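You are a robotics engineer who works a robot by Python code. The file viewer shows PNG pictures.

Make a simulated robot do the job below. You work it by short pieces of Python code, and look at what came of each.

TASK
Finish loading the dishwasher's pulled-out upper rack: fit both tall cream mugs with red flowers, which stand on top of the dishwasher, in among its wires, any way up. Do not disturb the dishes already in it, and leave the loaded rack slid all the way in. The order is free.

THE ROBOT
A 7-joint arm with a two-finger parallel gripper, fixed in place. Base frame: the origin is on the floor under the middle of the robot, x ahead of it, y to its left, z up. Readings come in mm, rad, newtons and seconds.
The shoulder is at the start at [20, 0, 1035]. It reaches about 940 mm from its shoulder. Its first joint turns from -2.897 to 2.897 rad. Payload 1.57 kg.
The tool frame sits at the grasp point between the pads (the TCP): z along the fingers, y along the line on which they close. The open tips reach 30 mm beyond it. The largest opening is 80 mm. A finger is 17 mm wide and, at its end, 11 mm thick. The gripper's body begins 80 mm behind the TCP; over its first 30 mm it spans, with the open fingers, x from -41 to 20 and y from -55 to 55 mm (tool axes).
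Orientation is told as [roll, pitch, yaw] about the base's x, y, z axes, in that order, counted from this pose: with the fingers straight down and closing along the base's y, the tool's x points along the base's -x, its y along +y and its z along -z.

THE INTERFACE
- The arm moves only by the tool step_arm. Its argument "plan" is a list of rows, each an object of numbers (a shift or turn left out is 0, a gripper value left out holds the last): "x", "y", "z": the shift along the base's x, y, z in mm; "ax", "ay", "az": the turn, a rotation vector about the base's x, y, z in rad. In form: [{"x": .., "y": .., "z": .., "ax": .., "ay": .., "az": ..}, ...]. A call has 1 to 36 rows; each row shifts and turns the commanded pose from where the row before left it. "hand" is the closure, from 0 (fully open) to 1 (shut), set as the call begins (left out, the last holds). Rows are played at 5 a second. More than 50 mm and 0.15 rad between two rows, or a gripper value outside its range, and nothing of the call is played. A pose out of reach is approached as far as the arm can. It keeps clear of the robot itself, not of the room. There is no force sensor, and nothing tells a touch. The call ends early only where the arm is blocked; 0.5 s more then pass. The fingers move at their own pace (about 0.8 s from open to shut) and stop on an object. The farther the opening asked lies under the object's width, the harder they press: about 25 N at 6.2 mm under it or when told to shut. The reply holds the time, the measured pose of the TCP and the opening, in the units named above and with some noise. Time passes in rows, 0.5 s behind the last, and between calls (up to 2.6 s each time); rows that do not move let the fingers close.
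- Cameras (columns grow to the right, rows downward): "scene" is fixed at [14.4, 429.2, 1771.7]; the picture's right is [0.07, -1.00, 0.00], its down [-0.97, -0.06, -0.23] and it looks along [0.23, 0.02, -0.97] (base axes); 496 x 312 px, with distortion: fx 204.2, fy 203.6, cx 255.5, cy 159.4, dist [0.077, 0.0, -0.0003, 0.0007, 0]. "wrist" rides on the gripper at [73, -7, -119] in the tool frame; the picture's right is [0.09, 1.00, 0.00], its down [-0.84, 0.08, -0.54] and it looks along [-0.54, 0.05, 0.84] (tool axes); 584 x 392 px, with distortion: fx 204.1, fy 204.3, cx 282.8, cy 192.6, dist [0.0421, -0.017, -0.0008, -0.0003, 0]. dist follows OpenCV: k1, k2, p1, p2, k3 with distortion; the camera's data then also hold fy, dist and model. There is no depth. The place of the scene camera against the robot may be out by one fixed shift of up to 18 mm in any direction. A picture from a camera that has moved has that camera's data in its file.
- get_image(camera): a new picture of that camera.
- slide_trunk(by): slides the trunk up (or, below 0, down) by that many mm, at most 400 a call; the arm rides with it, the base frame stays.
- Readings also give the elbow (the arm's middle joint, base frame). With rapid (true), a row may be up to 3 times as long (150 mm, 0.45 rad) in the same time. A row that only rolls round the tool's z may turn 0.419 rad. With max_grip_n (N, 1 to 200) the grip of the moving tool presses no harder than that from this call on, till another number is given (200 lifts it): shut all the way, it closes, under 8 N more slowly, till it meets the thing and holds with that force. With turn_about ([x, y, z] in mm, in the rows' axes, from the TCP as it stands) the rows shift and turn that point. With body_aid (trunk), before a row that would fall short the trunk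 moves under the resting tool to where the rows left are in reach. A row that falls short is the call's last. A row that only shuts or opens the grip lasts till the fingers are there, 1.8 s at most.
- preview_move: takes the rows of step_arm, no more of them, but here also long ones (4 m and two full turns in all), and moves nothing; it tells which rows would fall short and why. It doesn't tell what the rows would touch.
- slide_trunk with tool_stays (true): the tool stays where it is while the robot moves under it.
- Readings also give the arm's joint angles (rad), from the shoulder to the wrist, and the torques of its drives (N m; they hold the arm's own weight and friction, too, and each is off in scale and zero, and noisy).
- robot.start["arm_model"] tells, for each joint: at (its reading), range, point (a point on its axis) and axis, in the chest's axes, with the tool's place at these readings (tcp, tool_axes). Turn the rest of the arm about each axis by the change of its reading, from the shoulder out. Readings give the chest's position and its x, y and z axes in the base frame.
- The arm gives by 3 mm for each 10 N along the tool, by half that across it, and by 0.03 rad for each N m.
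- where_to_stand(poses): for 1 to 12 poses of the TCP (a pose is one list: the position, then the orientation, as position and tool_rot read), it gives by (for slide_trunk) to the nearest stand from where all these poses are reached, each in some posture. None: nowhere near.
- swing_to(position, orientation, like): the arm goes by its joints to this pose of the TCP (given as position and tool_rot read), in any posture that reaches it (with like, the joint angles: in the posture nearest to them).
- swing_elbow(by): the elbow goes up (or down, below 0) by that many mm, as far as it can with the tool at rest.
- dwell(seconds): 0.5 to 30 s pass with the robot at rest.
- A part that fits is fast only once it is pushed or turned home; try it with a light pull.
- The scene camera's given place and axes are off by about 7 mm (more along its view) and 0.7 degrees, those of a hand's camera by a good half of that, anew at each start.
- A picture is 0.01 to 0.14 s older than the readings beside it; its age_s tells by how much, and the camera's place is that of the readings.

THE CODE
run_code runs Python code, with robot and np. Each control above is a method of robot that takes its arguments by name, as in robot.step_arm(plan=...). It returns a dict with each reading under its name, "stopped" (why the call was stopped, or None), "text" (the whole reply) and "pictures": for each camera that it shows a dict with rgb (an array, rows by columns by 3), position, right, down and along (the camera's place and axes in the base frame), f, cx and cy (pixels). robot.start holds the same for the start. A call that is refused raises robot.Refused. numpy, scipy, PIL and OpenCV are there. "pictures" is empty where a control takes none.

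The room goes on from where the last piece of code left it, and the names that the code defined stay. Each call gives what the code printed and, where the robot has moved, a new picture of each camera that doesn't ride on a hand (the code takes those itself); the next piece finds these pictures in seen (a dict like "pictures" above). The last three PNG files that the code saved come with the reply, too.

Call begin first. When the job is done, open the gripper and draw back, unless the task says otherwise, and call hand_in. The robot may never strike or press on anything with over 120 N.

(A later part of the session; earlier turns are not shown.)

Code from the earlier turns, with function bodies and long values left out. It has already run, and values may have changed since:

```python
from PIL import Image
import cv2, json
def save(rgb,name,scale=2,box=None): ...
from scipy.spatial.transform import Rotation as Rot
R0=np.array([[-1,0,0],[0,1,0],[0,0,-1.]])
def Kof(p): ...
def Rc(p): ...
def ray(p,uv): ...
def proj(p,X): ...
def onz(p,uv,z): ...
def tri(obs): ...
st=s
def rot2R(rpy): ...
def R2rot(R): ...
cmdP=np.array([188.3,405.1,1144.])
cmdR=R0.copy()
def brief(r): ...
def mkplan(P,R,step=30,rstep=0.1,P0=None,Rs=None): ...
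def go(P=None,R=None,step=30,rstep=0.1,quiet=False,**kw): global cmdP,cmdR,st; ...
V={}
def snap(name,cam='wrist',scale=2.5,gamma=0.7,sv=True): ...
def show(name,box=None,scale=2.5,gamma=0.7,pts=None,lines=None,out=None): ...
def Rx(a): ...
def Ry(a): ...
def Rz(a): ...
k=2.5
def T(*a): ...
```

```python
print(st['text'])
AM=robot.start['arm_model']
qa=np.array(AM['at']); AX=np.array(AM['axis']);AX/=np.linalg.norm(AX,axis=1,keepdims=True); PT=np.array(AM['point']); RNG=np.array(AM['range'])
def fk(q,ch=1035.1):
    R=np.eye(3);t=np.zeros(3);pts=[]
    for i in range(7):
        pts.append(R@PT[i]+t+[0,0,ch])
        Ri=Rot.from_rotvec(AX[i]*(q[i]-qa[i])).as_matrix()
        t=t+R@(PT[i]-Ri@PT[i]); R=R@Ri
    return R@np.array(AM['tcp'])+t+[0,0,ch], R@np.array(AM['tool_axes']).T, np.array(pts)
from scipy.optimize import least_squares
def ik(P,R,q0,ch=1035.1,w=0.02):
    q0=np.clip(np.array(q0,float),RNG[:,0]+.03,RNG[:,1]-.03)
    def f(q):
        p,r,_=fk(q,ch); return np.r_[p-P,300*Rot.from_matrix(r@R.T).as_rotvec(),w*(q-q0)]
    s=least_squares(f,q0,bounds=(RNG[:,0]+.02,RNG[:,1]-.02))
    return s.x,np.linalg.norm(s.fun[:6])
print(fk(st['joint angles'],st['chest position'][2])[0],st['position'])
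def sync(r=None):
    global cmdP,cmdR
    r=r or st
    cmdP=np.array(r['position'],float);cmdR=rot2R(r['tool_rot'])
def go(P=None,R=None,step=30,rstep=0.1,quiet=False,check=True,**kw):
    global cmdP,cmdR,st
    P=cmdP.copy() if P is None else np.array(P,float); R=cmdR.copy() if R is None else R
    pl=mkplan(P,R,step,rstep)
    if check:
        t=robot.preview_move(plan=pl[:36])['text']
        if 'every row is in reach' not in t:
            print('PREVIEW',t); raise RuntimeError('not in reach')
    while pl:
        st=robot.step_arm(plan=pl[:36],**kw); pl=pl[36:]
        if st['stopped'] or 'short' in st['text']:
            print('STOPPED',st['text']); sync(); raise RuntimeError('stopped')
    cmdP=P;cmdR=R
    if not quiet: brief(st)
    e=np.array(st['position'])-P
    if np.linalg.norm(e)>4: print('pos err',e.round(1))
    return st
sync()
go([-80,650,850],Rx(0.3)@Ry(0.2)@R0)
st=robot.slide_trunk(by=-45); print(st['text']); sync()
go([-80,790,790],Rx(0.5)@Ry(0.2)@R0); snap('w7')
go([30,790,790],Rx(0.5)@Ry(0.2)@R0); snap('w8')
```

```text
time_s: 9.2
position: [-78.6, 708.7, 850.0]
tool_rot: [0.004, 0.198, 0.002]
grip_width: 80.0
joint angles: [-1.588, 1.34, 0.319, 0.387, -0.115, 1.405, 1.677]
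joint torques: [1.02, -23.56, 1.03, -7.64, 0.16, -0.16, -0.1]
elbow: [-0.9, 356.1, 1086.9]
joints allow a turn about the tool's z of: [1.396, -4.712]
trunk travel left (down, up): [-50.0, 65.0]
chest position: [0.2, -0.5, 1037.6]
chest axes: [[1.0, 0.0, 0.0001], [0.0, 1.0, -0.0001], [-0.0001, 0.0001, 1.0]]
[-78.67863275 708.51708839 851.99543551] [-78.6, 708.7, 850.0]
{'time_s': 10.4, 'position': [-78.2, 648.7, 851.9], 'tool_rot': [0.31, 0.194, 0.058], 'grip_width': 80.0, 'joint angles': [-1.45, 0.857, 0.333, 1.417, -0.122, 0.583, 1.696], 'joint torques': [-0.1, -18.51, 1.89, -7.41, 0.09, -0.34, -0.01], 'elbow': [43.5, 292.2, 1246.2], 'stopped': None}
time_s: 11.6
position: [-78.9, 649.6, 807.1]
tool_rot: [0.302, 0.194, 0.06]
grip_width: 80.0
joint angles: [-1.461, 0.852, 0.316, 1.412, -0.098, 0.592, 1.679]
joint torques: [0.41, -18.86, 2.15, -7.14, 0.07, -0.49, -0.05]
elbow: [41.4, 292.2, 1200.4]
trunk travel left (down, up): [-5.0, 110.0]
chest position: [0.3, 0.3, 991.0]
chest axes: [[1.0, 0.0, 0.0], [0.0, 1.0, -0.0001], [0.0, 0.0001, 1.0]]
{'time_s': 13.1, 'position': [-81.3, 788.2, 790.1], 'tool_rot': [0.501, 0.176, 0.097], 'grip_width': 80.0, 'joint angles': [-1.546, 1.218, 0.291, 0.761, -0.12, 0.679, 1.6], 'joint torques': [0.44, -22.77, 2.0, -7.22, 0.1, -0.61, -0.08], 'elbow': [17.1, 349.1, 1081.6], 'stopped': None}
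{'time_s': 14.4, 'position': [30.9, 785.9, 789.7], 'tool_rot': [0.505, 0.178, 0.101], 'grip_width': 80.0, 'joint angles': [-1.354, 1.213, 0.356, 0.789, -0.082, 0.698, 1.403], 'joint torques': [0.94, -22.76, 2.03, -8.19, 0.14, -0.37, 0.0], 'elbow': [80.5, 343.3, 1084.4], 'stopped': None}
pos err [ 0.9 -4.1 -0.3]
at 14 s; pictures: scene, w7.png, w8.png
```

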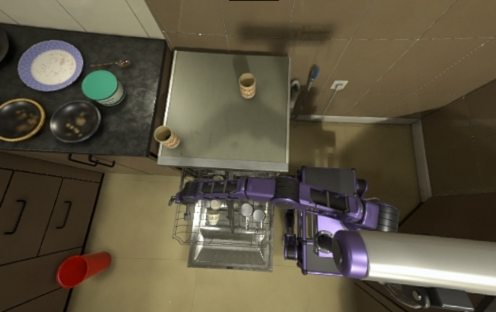

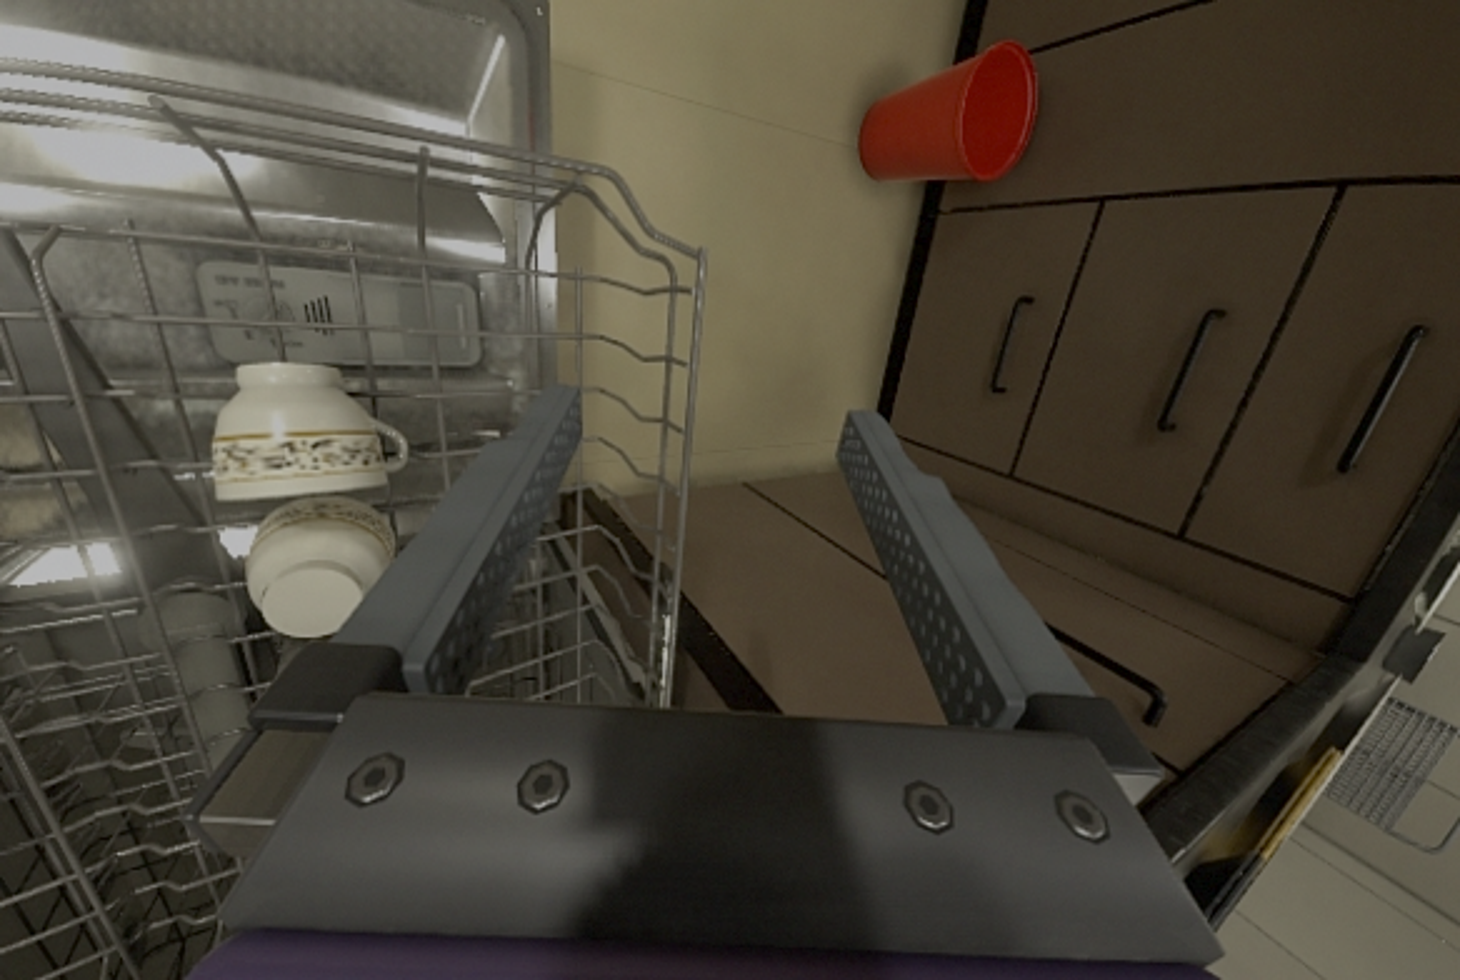

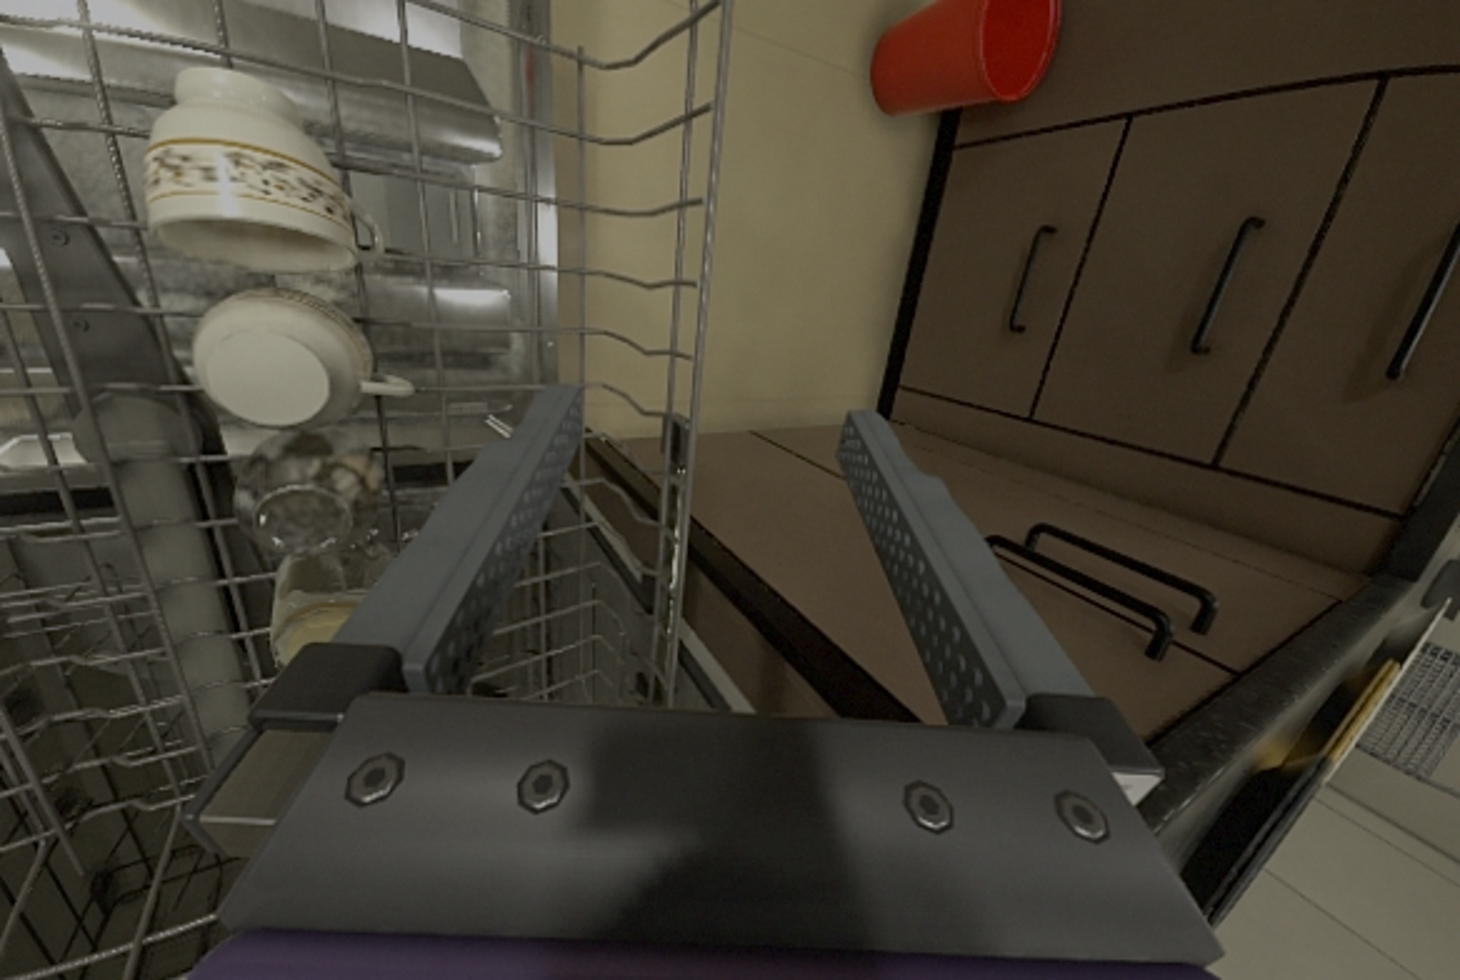

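```python
go([100,780,780],Rx(0.45)@Ry(0.0)@R0); snap('w9')
go([-150,760,760],Rx(0.35)@Ry(0.15)@R0); snap('w10')
go([-60,620,760],Rx(0.1)@Ry(0.0)@R0); snap('w11')
```

```text
{'time_s': 15.4, 'position': [98.3, 779.3, 778.9], 'tool_rot': [0.448, -0.001, 0.002], 'grip_width': 80.0, 'joint angles': [-1.389, 1.22, 0.188, 0.747, -0.161, 0.74, 1.508], 'joint torques': [0.24, -23.81, 0.81, -7.94, -0.06, -0.56, -0.03], 'elbow': [76.0, 346.3, 1080.2], 'stopped': None}
{'time_s': 17.6, 'position': [-150.3, 760.2, 759.8], 'tool_rot': [0.351, 0.135, 0.051], 'grip_width': 80.0, 'joint angles': [-1.705, 1.299, 0.218, 0.623, -0.161, 0.864, 1.778], 'joint torques': [0.84, -23.1, 1.27, -7.68, 0.14, -0.54, -0.12], 'elbow': [-37.3, 351.0, 1051.8], 'stopped': None}
{'time_s': 19.3, 'position': [-61.6, 621.3, 760.0], 'tool_rot': [0.1, -0.004, -0.001], 'grip_width': 80.0, 'joint angles': [-1.623, 0.93, 0.14, 1.325, -0.18, 0.798, 1.82], 'joint torques': [1.29, -20.65, 1.37, -6.75, 0.03, -0.16, -0.05], 'elbow': [-4.6, 309.2, 1179.4], 'stopped': None}
at 19 s; pictures: scene, w9.png, w10.png, w11.png
```

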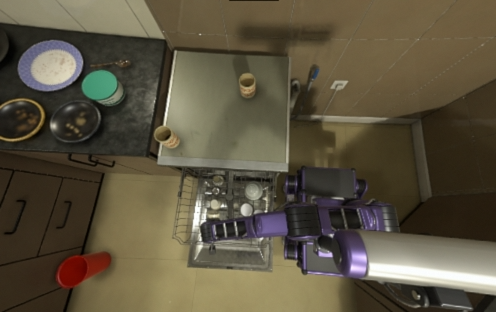

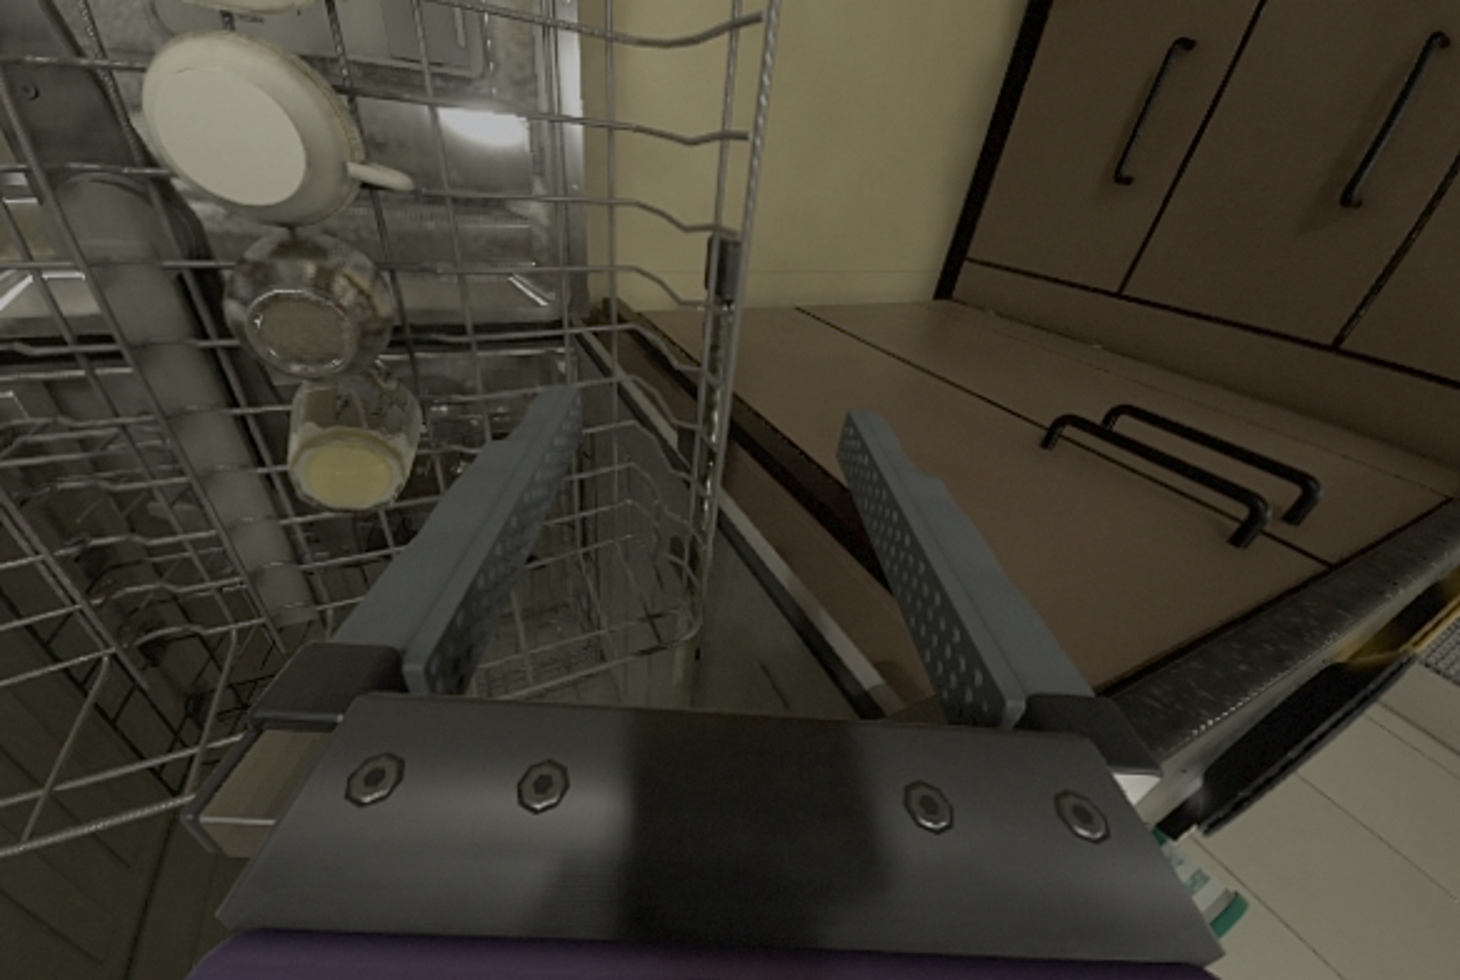

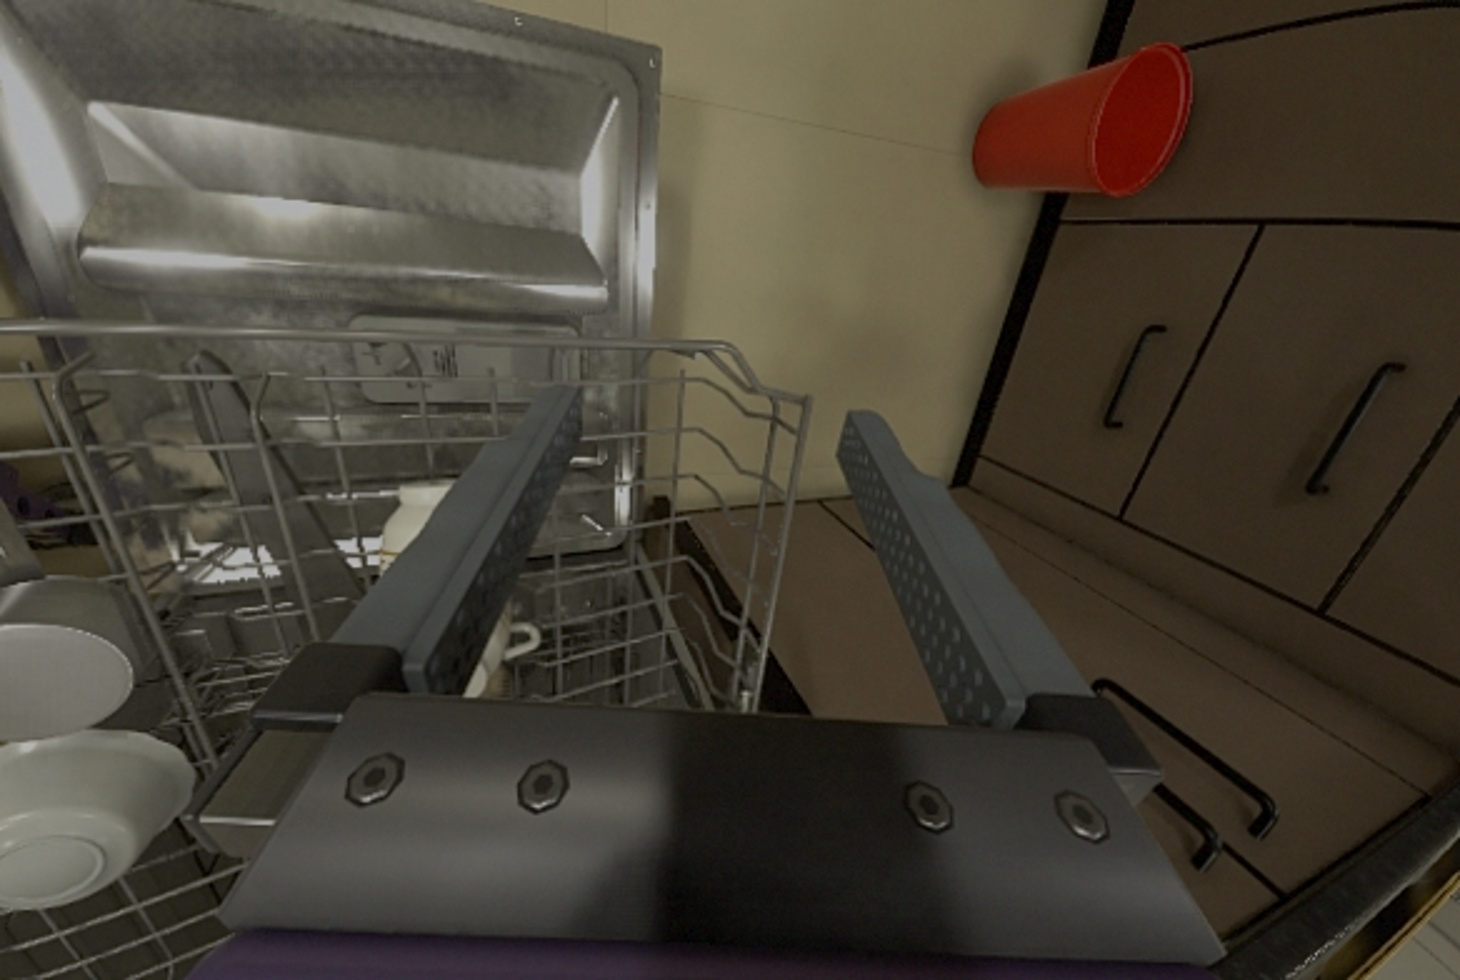

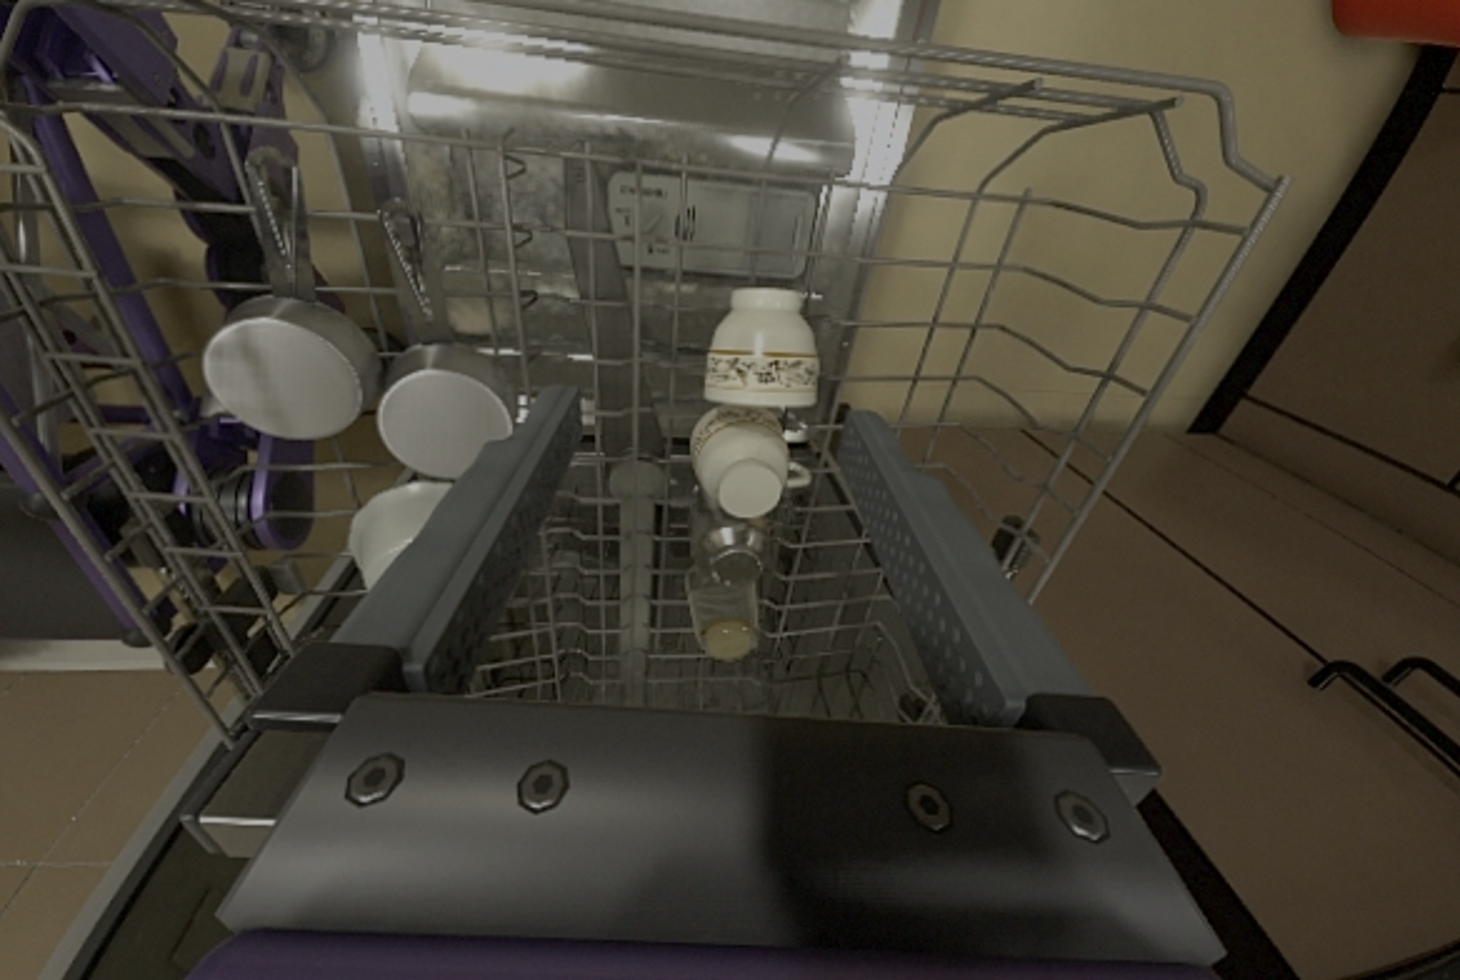

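```python
print('L1',T(('w7',36,259),('w10',255,415)))
print('C0L2',T(('w7',132,234),('w10',324,378),('w11',684,167),('w5',610,206)))
print('C0L3',T(('w7',260,246),('w10',419,379),('w11',767,175),('w5',662,208)))
print('C0L4',T(('w7',353,254),('w10',493,379),('w5',710,211)))
print('C0L5',T(('w7',424,262),('w11',890,188),('w5',751,213)))
print('C0L6',T(('w7',528,272),('w10',645,380),('w11',979,194),('w5',821,224)))
print('C0L7',T(('w7',580,276),('w10',682,380),('w11',1025,200),('w8',581,60),('w5',854,229)))
print('C1L5',T(('w7',428,330),('w8',407,90),('w11',865,260)))
print('C1L6',T(('w7',529,333),('w11',954,265),('w10',640,431)))
print('C1L7',T(('w7',579,335),('w8',581,135),('w11',1000,266),('w10',678,430)))
print('C2L7',T(('w8',582,207),('w11',978,325),('w9',608,37),('w10',675,477)))
print('C3L7',T(('w8',582,271),('w11',958,378),('w9',610,123)))
print('C3L5',T(('w8',426,255),('w9',427,102)))
print('C4L7',T(('w8',582,331),('w9',611,202)))
print('C4L5',T(('w8',435,325),('w9',447,193)))
print('C4L4',T(('w8',368,320),('w9',373,187)))
print('C5L5',T(('w8',443,391),('w9',461,271)))
print('C5L7',T(('w8',582,386),('w9',612,268)))
print('C1end',T(('w7',686,362),('w8',711,106),('w11',1192,320)))
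print('C2end',T(('w7',683,431),('w8',702,202),('w11',1146,394),('w9',762,17)))
print('C2bend',T(('w8',642,215),('w11',1066,368),('w9',670,44)))
print('C1bend',T(('w7',645,359),('w8',630,142),('w11',1101,300)))
print('C1bend0',T(('w7',600,336),('w11',1022,266),('w10',699,430)))
print('rim corner',T(('w7',704,250),('w10',808,398),('w11',1286,178)))
print('rim corner2',T(('w7',606,170),('w10',730,345),('w11',1222,90)))
```

```text
L1 (array([-109.8,  598.5,  575.9]), [[-1.0, -0.0], [0.8, -0.1]])
C0L2 (array([-123.1,  624.4,  554.1]), [[0.1, -1.3], [1.4, -0.3], [0.3, 1.9], [-1.2, -0.4]])
C0L3 (array([-123.9,  668.3,  559.5]), [[-1.1, -1.9], [1.1, 0.1], [-0.3, 1.6], [-0.2, -0.0]])
C0L4 (array([-124.1,  705.8,  561.9]), [[-0.2, -1.3], [1.0, 0.7], [-0.7, 0.3]])
C0L5 (array([-124.4,  737.9,  564.6]), [[0.5, -1.7], [0.6, 0.9], [-1.0, 0.6]])
C0L6 (array([-124.4,  795.3,  555.9]), [[1.9, -1.1], [-0.3, -0.4], [0.2, 1.6], [-1.6, 0.3]])
C0L7 (array([-123.9,  824.2,  554.1]), [[-0.4, -0.5], [1.2, -0.3], [-0.7, 1.1], [0.9, -0.3], [-1.2, 0.1]])
C1L5 (array([-87.7, 735.1, 560.4]), [[-0.5, -0.8], [0.1, 0.7], [0.3, 0.4]])
C1L6 (array([-88.1, 792.8, 556.5]), [[0.8, -0.7], [-0.4, 0.3], [-0.5, 0.4]])
C1L7 (array([-88.3, 822.4, 556.4]), [[-0.6, -0.8], [0.2, -0.3], [-0.9, 1.0], [0.8, 0.1]])
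C2L7 (array([-39.8, 833.1, 528.9]), [[1.5, 10.0], [-6.4, 3.5], [2.5, -21.5], [1.1, -0.3]])
C3L7 (array([ -1.3, 834. , 529.3]), [[2.1, 9.1], [-5.3, 2.5], [2.7, -17.8]])
C3L5 (array([  -2.1,  776.7, -430.4]), [[-1.8, 1.9], [1.8, -2.4]])
C4L7 (array([  342.3,  1724.6, -2459.7]), [[-0.0, -0.0], [0.0, 0.0]])
C4L5 (array([ 170.8,  795.2, -711. ]), [[-1.3, 1.7], [1.2, -2.1]])
C4L4 (array([ 113.5,  669.5, -174.7]), [[-1.4, 3.6], [1.1, -4.4]])
C5L5 (array([ 289.8,  784.4, -432.5]), [[-1.1, 2.3], [1.0, -2.6]])
C5L7 (array([  881.7,  1989.2, -3342.9]), [[0.0, 0.0], [-0.0, -0.0]])
C1end (array([-88.2, 847.5, 665.8]), [[0.4, 0.1], [0.7, -1.2], [-1.8, 0.6]])
C2end (array([-40.8, 864.3, 640. ]), [[1.2, 1.4], [2.1, 12.1], [-10.2, 1.3], [6.5, -28.3]])
C2bend (array([-34.7, 845.5, 601.4]), [[1.2, 10.6], [-11.0, 4.6], [8.8, -27.2]])
C1bend (array([-82.3, 837.4, 620.5]), [[-3.9, 0.0], [7.6, -3.6], [-5.0, 2.9]])
C1bend0 (array([-89. , 836.5, 558.2]), [[-0.3, -1.1], [-0.5, 1.4], [0.3, -0.1]])
rim corner (array([-143.1,  850.2,  668.1]), [[-0.4, -1.8], [1.0, 0.3], [-1.9, 1.9]])
rim corner2 (array([-167.1,  802.8,  669.3]), [[1.1, -1.7], [-0.4, 1.0], [-1.5, 0.6]])
at 19 s; pictures: none, as the robot has not moved
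```

```python
def warp(name,O,U,W,nu,nw,res,gamma=0.7):
    p=V[name]
    a,b=np.meshgrid(np.arange(nu)*res,np.arange(nw)*res)
    X=np.array(O,float)+a[...,None]*np.array(U,float)+b[...,None]*np.array(W,float)
    Y=(X.reshape(-1,3)-p['position'])@Rc(p)
    uv=proj(p,X.reshape(-1,3)); bad=(Y[:,2]<1)|(np.hypot(Y[:,0],Y[:,1])>1.9*Y[:,2]); uv[bad]=-10
    uv=uv.reshape(nw,nu,2).astype(np.float32)
    rgb=(255*(p['rgb']/255.)**gamma).astype(np.uint8)
    return cv2.remap(rgb,uv[...,0],uv[...,1],cv2.INTER_CUBIC)
def topv(name,z,x0=-200,x1=240,y0=540,y1=880,res=0.7,tick=50):
    im=warp(name,[x0,y0,z],[0,1,0],[1,0,0],int((y1-y0)/res),int((x1-x0)/res),res).copy()
    for y in range(int(np.ceil(y0/tick))*tick,int(y1),tick):
        u=int((y-y0)/res); cv2.putText(im,str(y),(u-12,12),0,0.4,(0,255,255),1)
        for x in range(int(np.ceil(x0/tick))*tick,int(x1),tick):
            v=int((x-x0)/res); cv2.drawMarker(im,(u,v),(0,255,255),0,5)
    for x in range(int(np.ceil(x0/tick))*tick,int(x1),tick):
        cv2.putText(im,str(x),(0,int((x-x0)/res)+4),0,0.4,(0,255,255),1)
    cv2.putText(im,name,(40,30),0,0.6,(255,255,0),1)
    return im
ims=[topv(n,558) for n in ['w4','w5','w6','w7','w8','w9']]
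Image.fromarray(np.vstack([np.hstack(ims[:3]),np.hstack(ims[3:])])).save('top.png')
def xv(name,x,y0=540,y1=880,z0=520,z1=690,res=0.45,tick=20):
    im=warp(name,[x,y0,z1],[0,1,0],[0,0,-1],int((y1-y0)/res),int((z1-z0)/res),res).copy()
    for y in range(int(np.ceil(y0/tick))*tick,int(y1),tick):
        u=int((y-y0)/res); cv2.putText(im,str(y),(u-12,12),0,0.35,(0,255,255),1)
        for z in range(int(np.ceil(z0/tick))*tick,int(z1),tick):
            v=int((z1-z)/res); cv2.drawMarker(im,(u,v),(0,255,255),0,3)
    for z in range(int(np.ceil(z0/tick))*tick,int(z1),tick):
        cv2.putText(im,str(z),(0,int((z1-z)/res)+4),0,0.4,(0,255,255),1)
    cv2.putText(im,name,(40,30),0,0.6,(255,255,0),1)
    return im
ims=[xv(n,-124) for n in ['w4','w5','w8','w10']]
Image.fromarray(np.vstack([np.hstack(ims[:2]),np.hstack(ims[2:])])).save('prof.png')
for n in V: print(n,V[n]['position'])
```

```text
s0 [  14.4  429.2 1771.7]
w0 [ 116.2  397.7 1264.9]
w1 [ -12.   593.3 1251.7]
w2 [-107.2  592.5 1187.7]
w3 [-106.9  635.1 1036.9]
w4 [  -6.3  633.5 1039.4]
w5 [  -6.7  701.8 1011.6]
w6 [-127.8  701.4  983.8]
w7 [-126.8  721.   904.4]
w8 [-16.1 718.1 904.1]
w9 [ 25.4 723.3 885.3]
w10 [-205.9  709.5  879.2]
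w11 [-135.5  602.8  879.7]
at 19 s; pictures: top.png, prof.png
```

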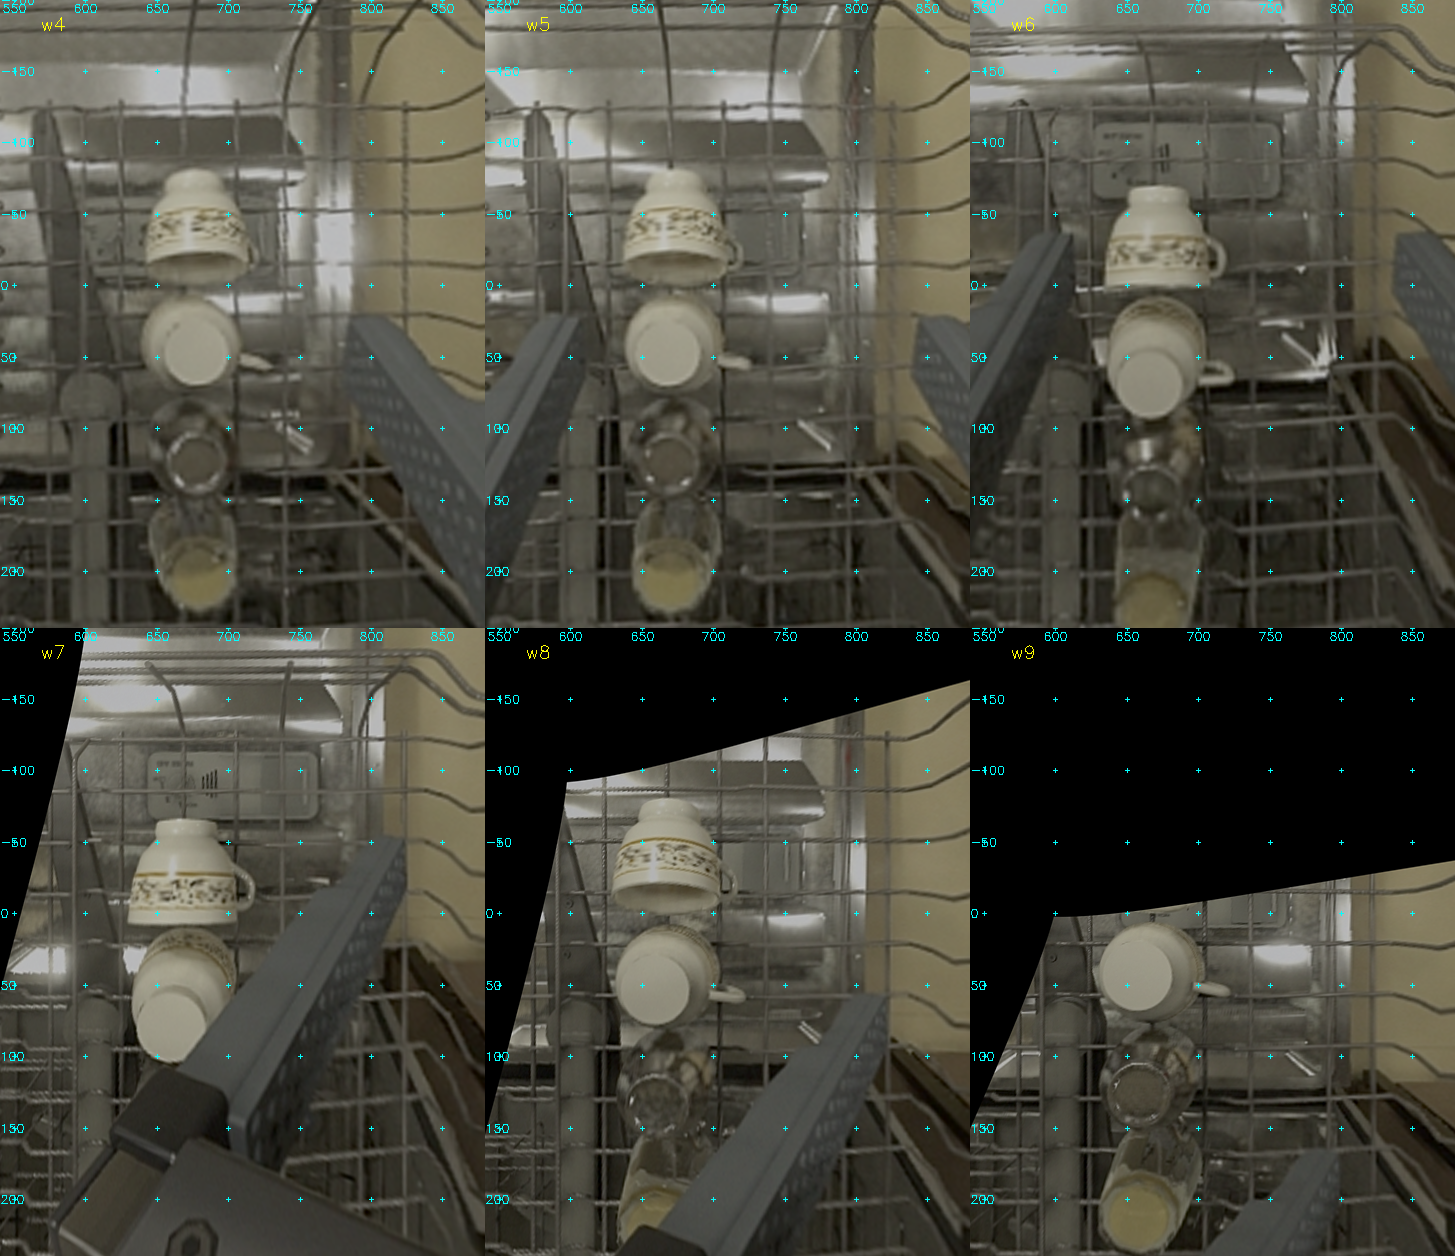

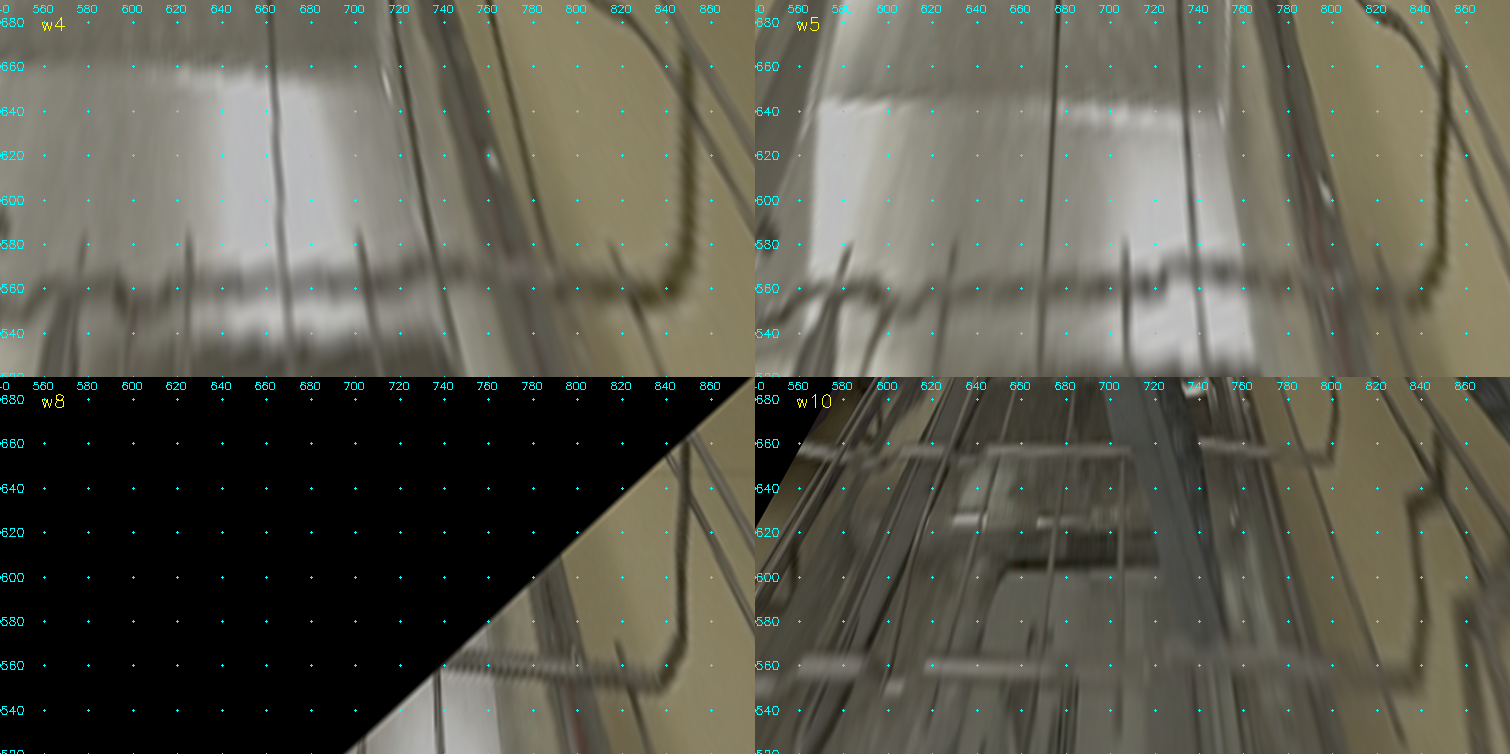

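```python
def H(az,th): return Rz(np.radians(az))@Ry(-np.radians(90-th))@R0
go([-40,580,1000],R0)
st=robot.slide_trunk(by=90); sync(); print(st['text'])
go([120,560,1100],H(70,75)); snap('m1')
go([330,400,1080],H(45,80)); snap('m2')
```

```text
{'time_s': 21.6, 'position': [-40.4, 579.6, 1002.8], 'tool_rot': [0.004, 0.0, 0.003], 'grip_width': 80.0, 'joint angles': [-1.569, 0.604, 0.18, 1.183, -0.106, 1.358, 1.738], 'joint torques': [-0.14, -16.88, 0.53, -8.06, -0.05, 0.01, -0.05], 'elbow': [15.0, 235.1, 1265.2], 'stopped': None}
time_s: 23.3
position: [-40.9, 580.0, 1092.1]
tool_rot: [0.002, -0.001, 0.003]
grip_width: 80.0
joint angles: [-1.552, 0.609, 0.213, 1.183, -0.126, 1.36, 1.751]
joint torques: [0.75, -17.63, 1.18, -8.13, 0.0, -0.02, -0.05]
elbow: [17.4, 232.8, 1356.3]
trunk travel left (down, up): [-95.0, 20.0]
chest position: [0.7, -0.3, 1079.2]
chest axes: [[1.0, 0.0, 0.0], [0.0, 1.0, 0.0], [0.0, 0.0, 1.0]]
{'time_s': 26.4, 'position': [119.4, 561.8, 1099.1], 'tool_rot': [-0.003, -0.266, 1.224], 'grip_width': 80.0, 'joint angles': [-1.124, 0.414, 0.394, 1.518, -0.267, 0.995, 0.365], 'joint torques': [0.25, -14.31, 0.42, -7.88, -0.23, -0.25, 0.0], 'elbow': [81.5, 165.9, 1395.7], 'stopped': None}
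{'time_s': 28.7, 'position': [327.8, 403.3, 1078.7], 'tool_rot': [-0.001, -0.181, 0.782], 'grip_width': 80.0, 'joint angles': [-0.742, 0.29, 0.23, 1.723, -0.119, 0.962, 0.234], 'joint torques': [0.18, -12.8, 0.49, -7.63, -0.12, -0.26, -0.07], 'elbow': [115.0, 96.4, 1412.4], 'stopped': None}
pos err [-2.2  3.3 -1.3]
at 29 s; pictures: scene, m1.png, m2.png
```

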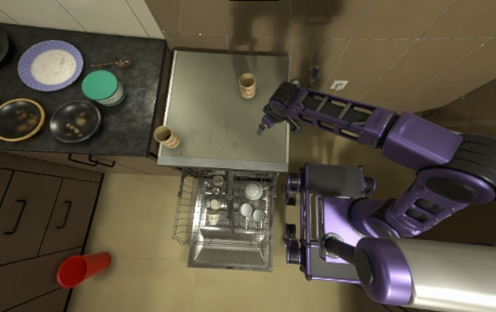

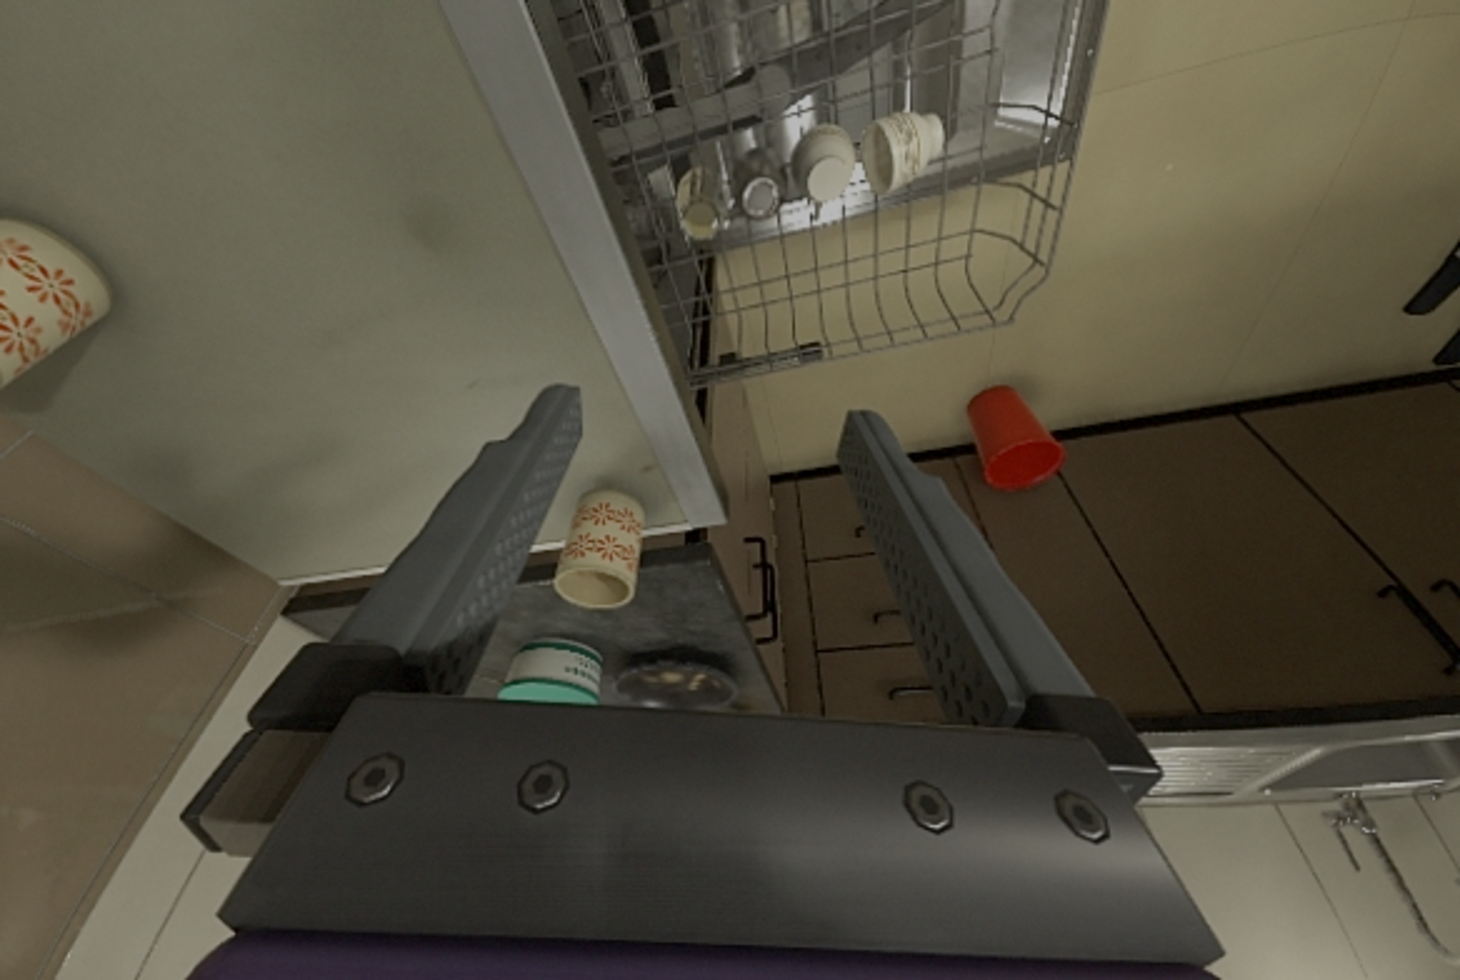

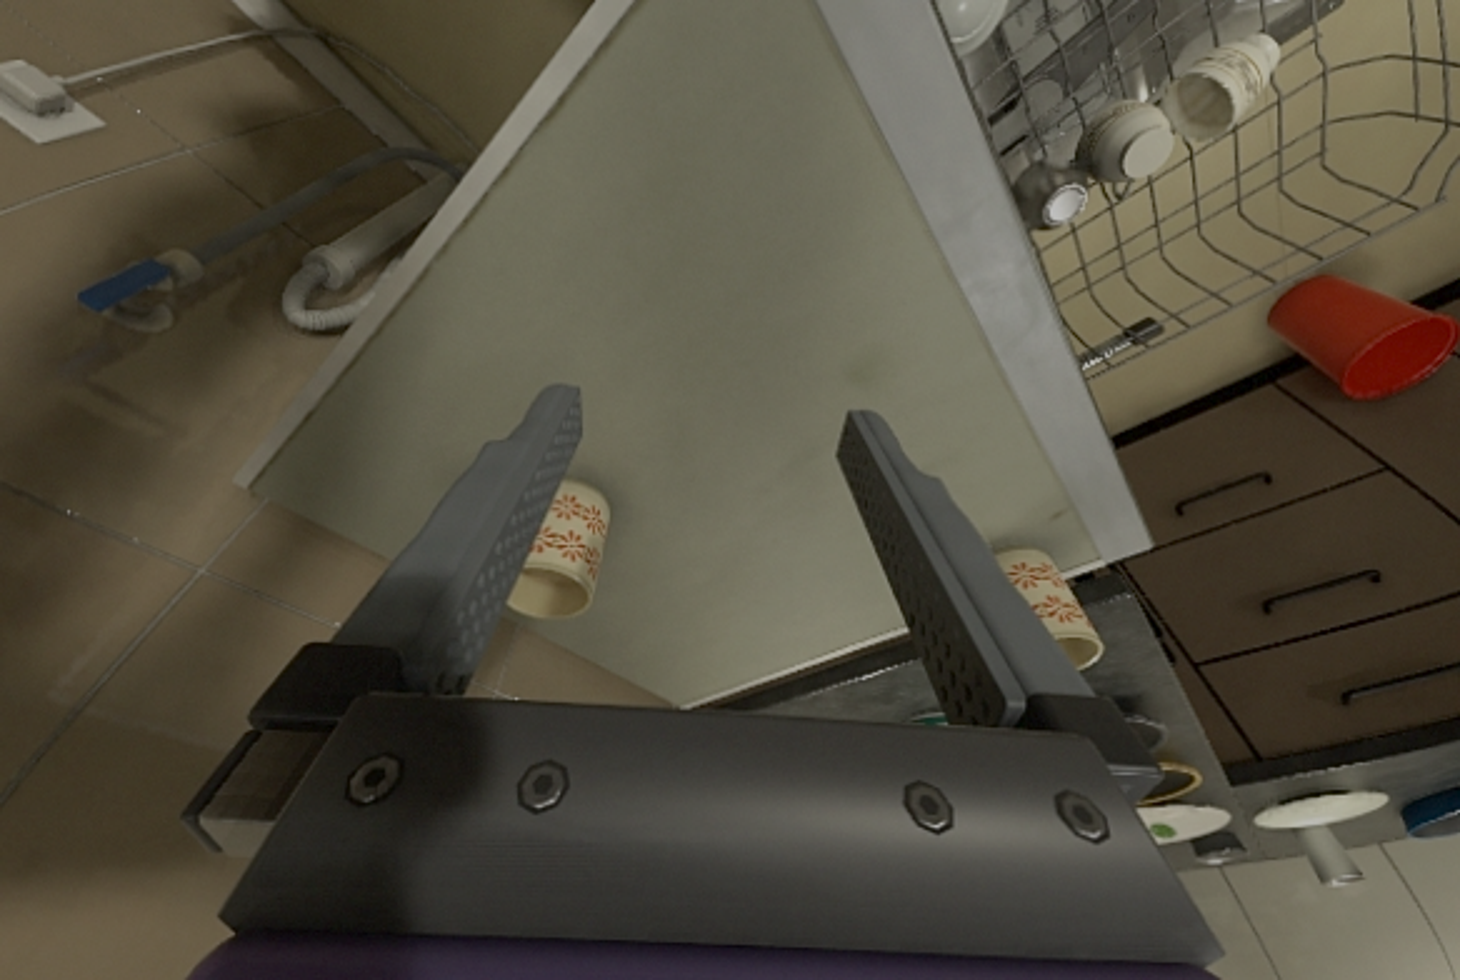

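```python
print(T(('w0',1290,515),('m1',595,586)))
print(onz(V['s0'],(742/3-.33,243/3-.33),958))
go([480,470,1050],H(42,75)); snap('m3')
go([610,560,1060],H(42,45)); snap('m4')
```

```text
(array([303.9, 838.9, 955.6]), [[-3.0, -0.7], [0.5, 1.6]])
[562.53263265 503.39992627 958.        ]
{'time_s': 30.3, 'position': [475.2, 472.1, 1049.5], 'tool_rot': [-0.004, -0.266, 0.727], 'grip_width': 80.0, 'joint angles': [-0.707, 0.682, 0.178, 1.199, -0.168, 1.009, 0.176], 'joint torques': [0.4, -17.95, 0.29, -7.7, -0.14, -0.35, -0.06], 'elbow': [207.1, 170.4, 1336.7], 'stopped': None}
pos err [-4.8  2.1 -0.5]
{'time_s': 31.9, 'position': [608.9, 564.3, 1058.8], 'tool_rot': [0.001, -0.787, 0.723], 'grip_width': 80.0, 'joint angles': [-0.716, 0.923, 0.129, 0.897, -0.236, 0.546, 0.18], 'joint torques': [0.66, -22.35, 0.54, -8.61, -0.21, -0.71, 0.04], 'elbow': [249.9, 202.0, 1269.8], 'stopped': None}
pos err [-1.1  4.3 -1.2]
at 32 s; pictures: scene, m3.png, m4.png
```

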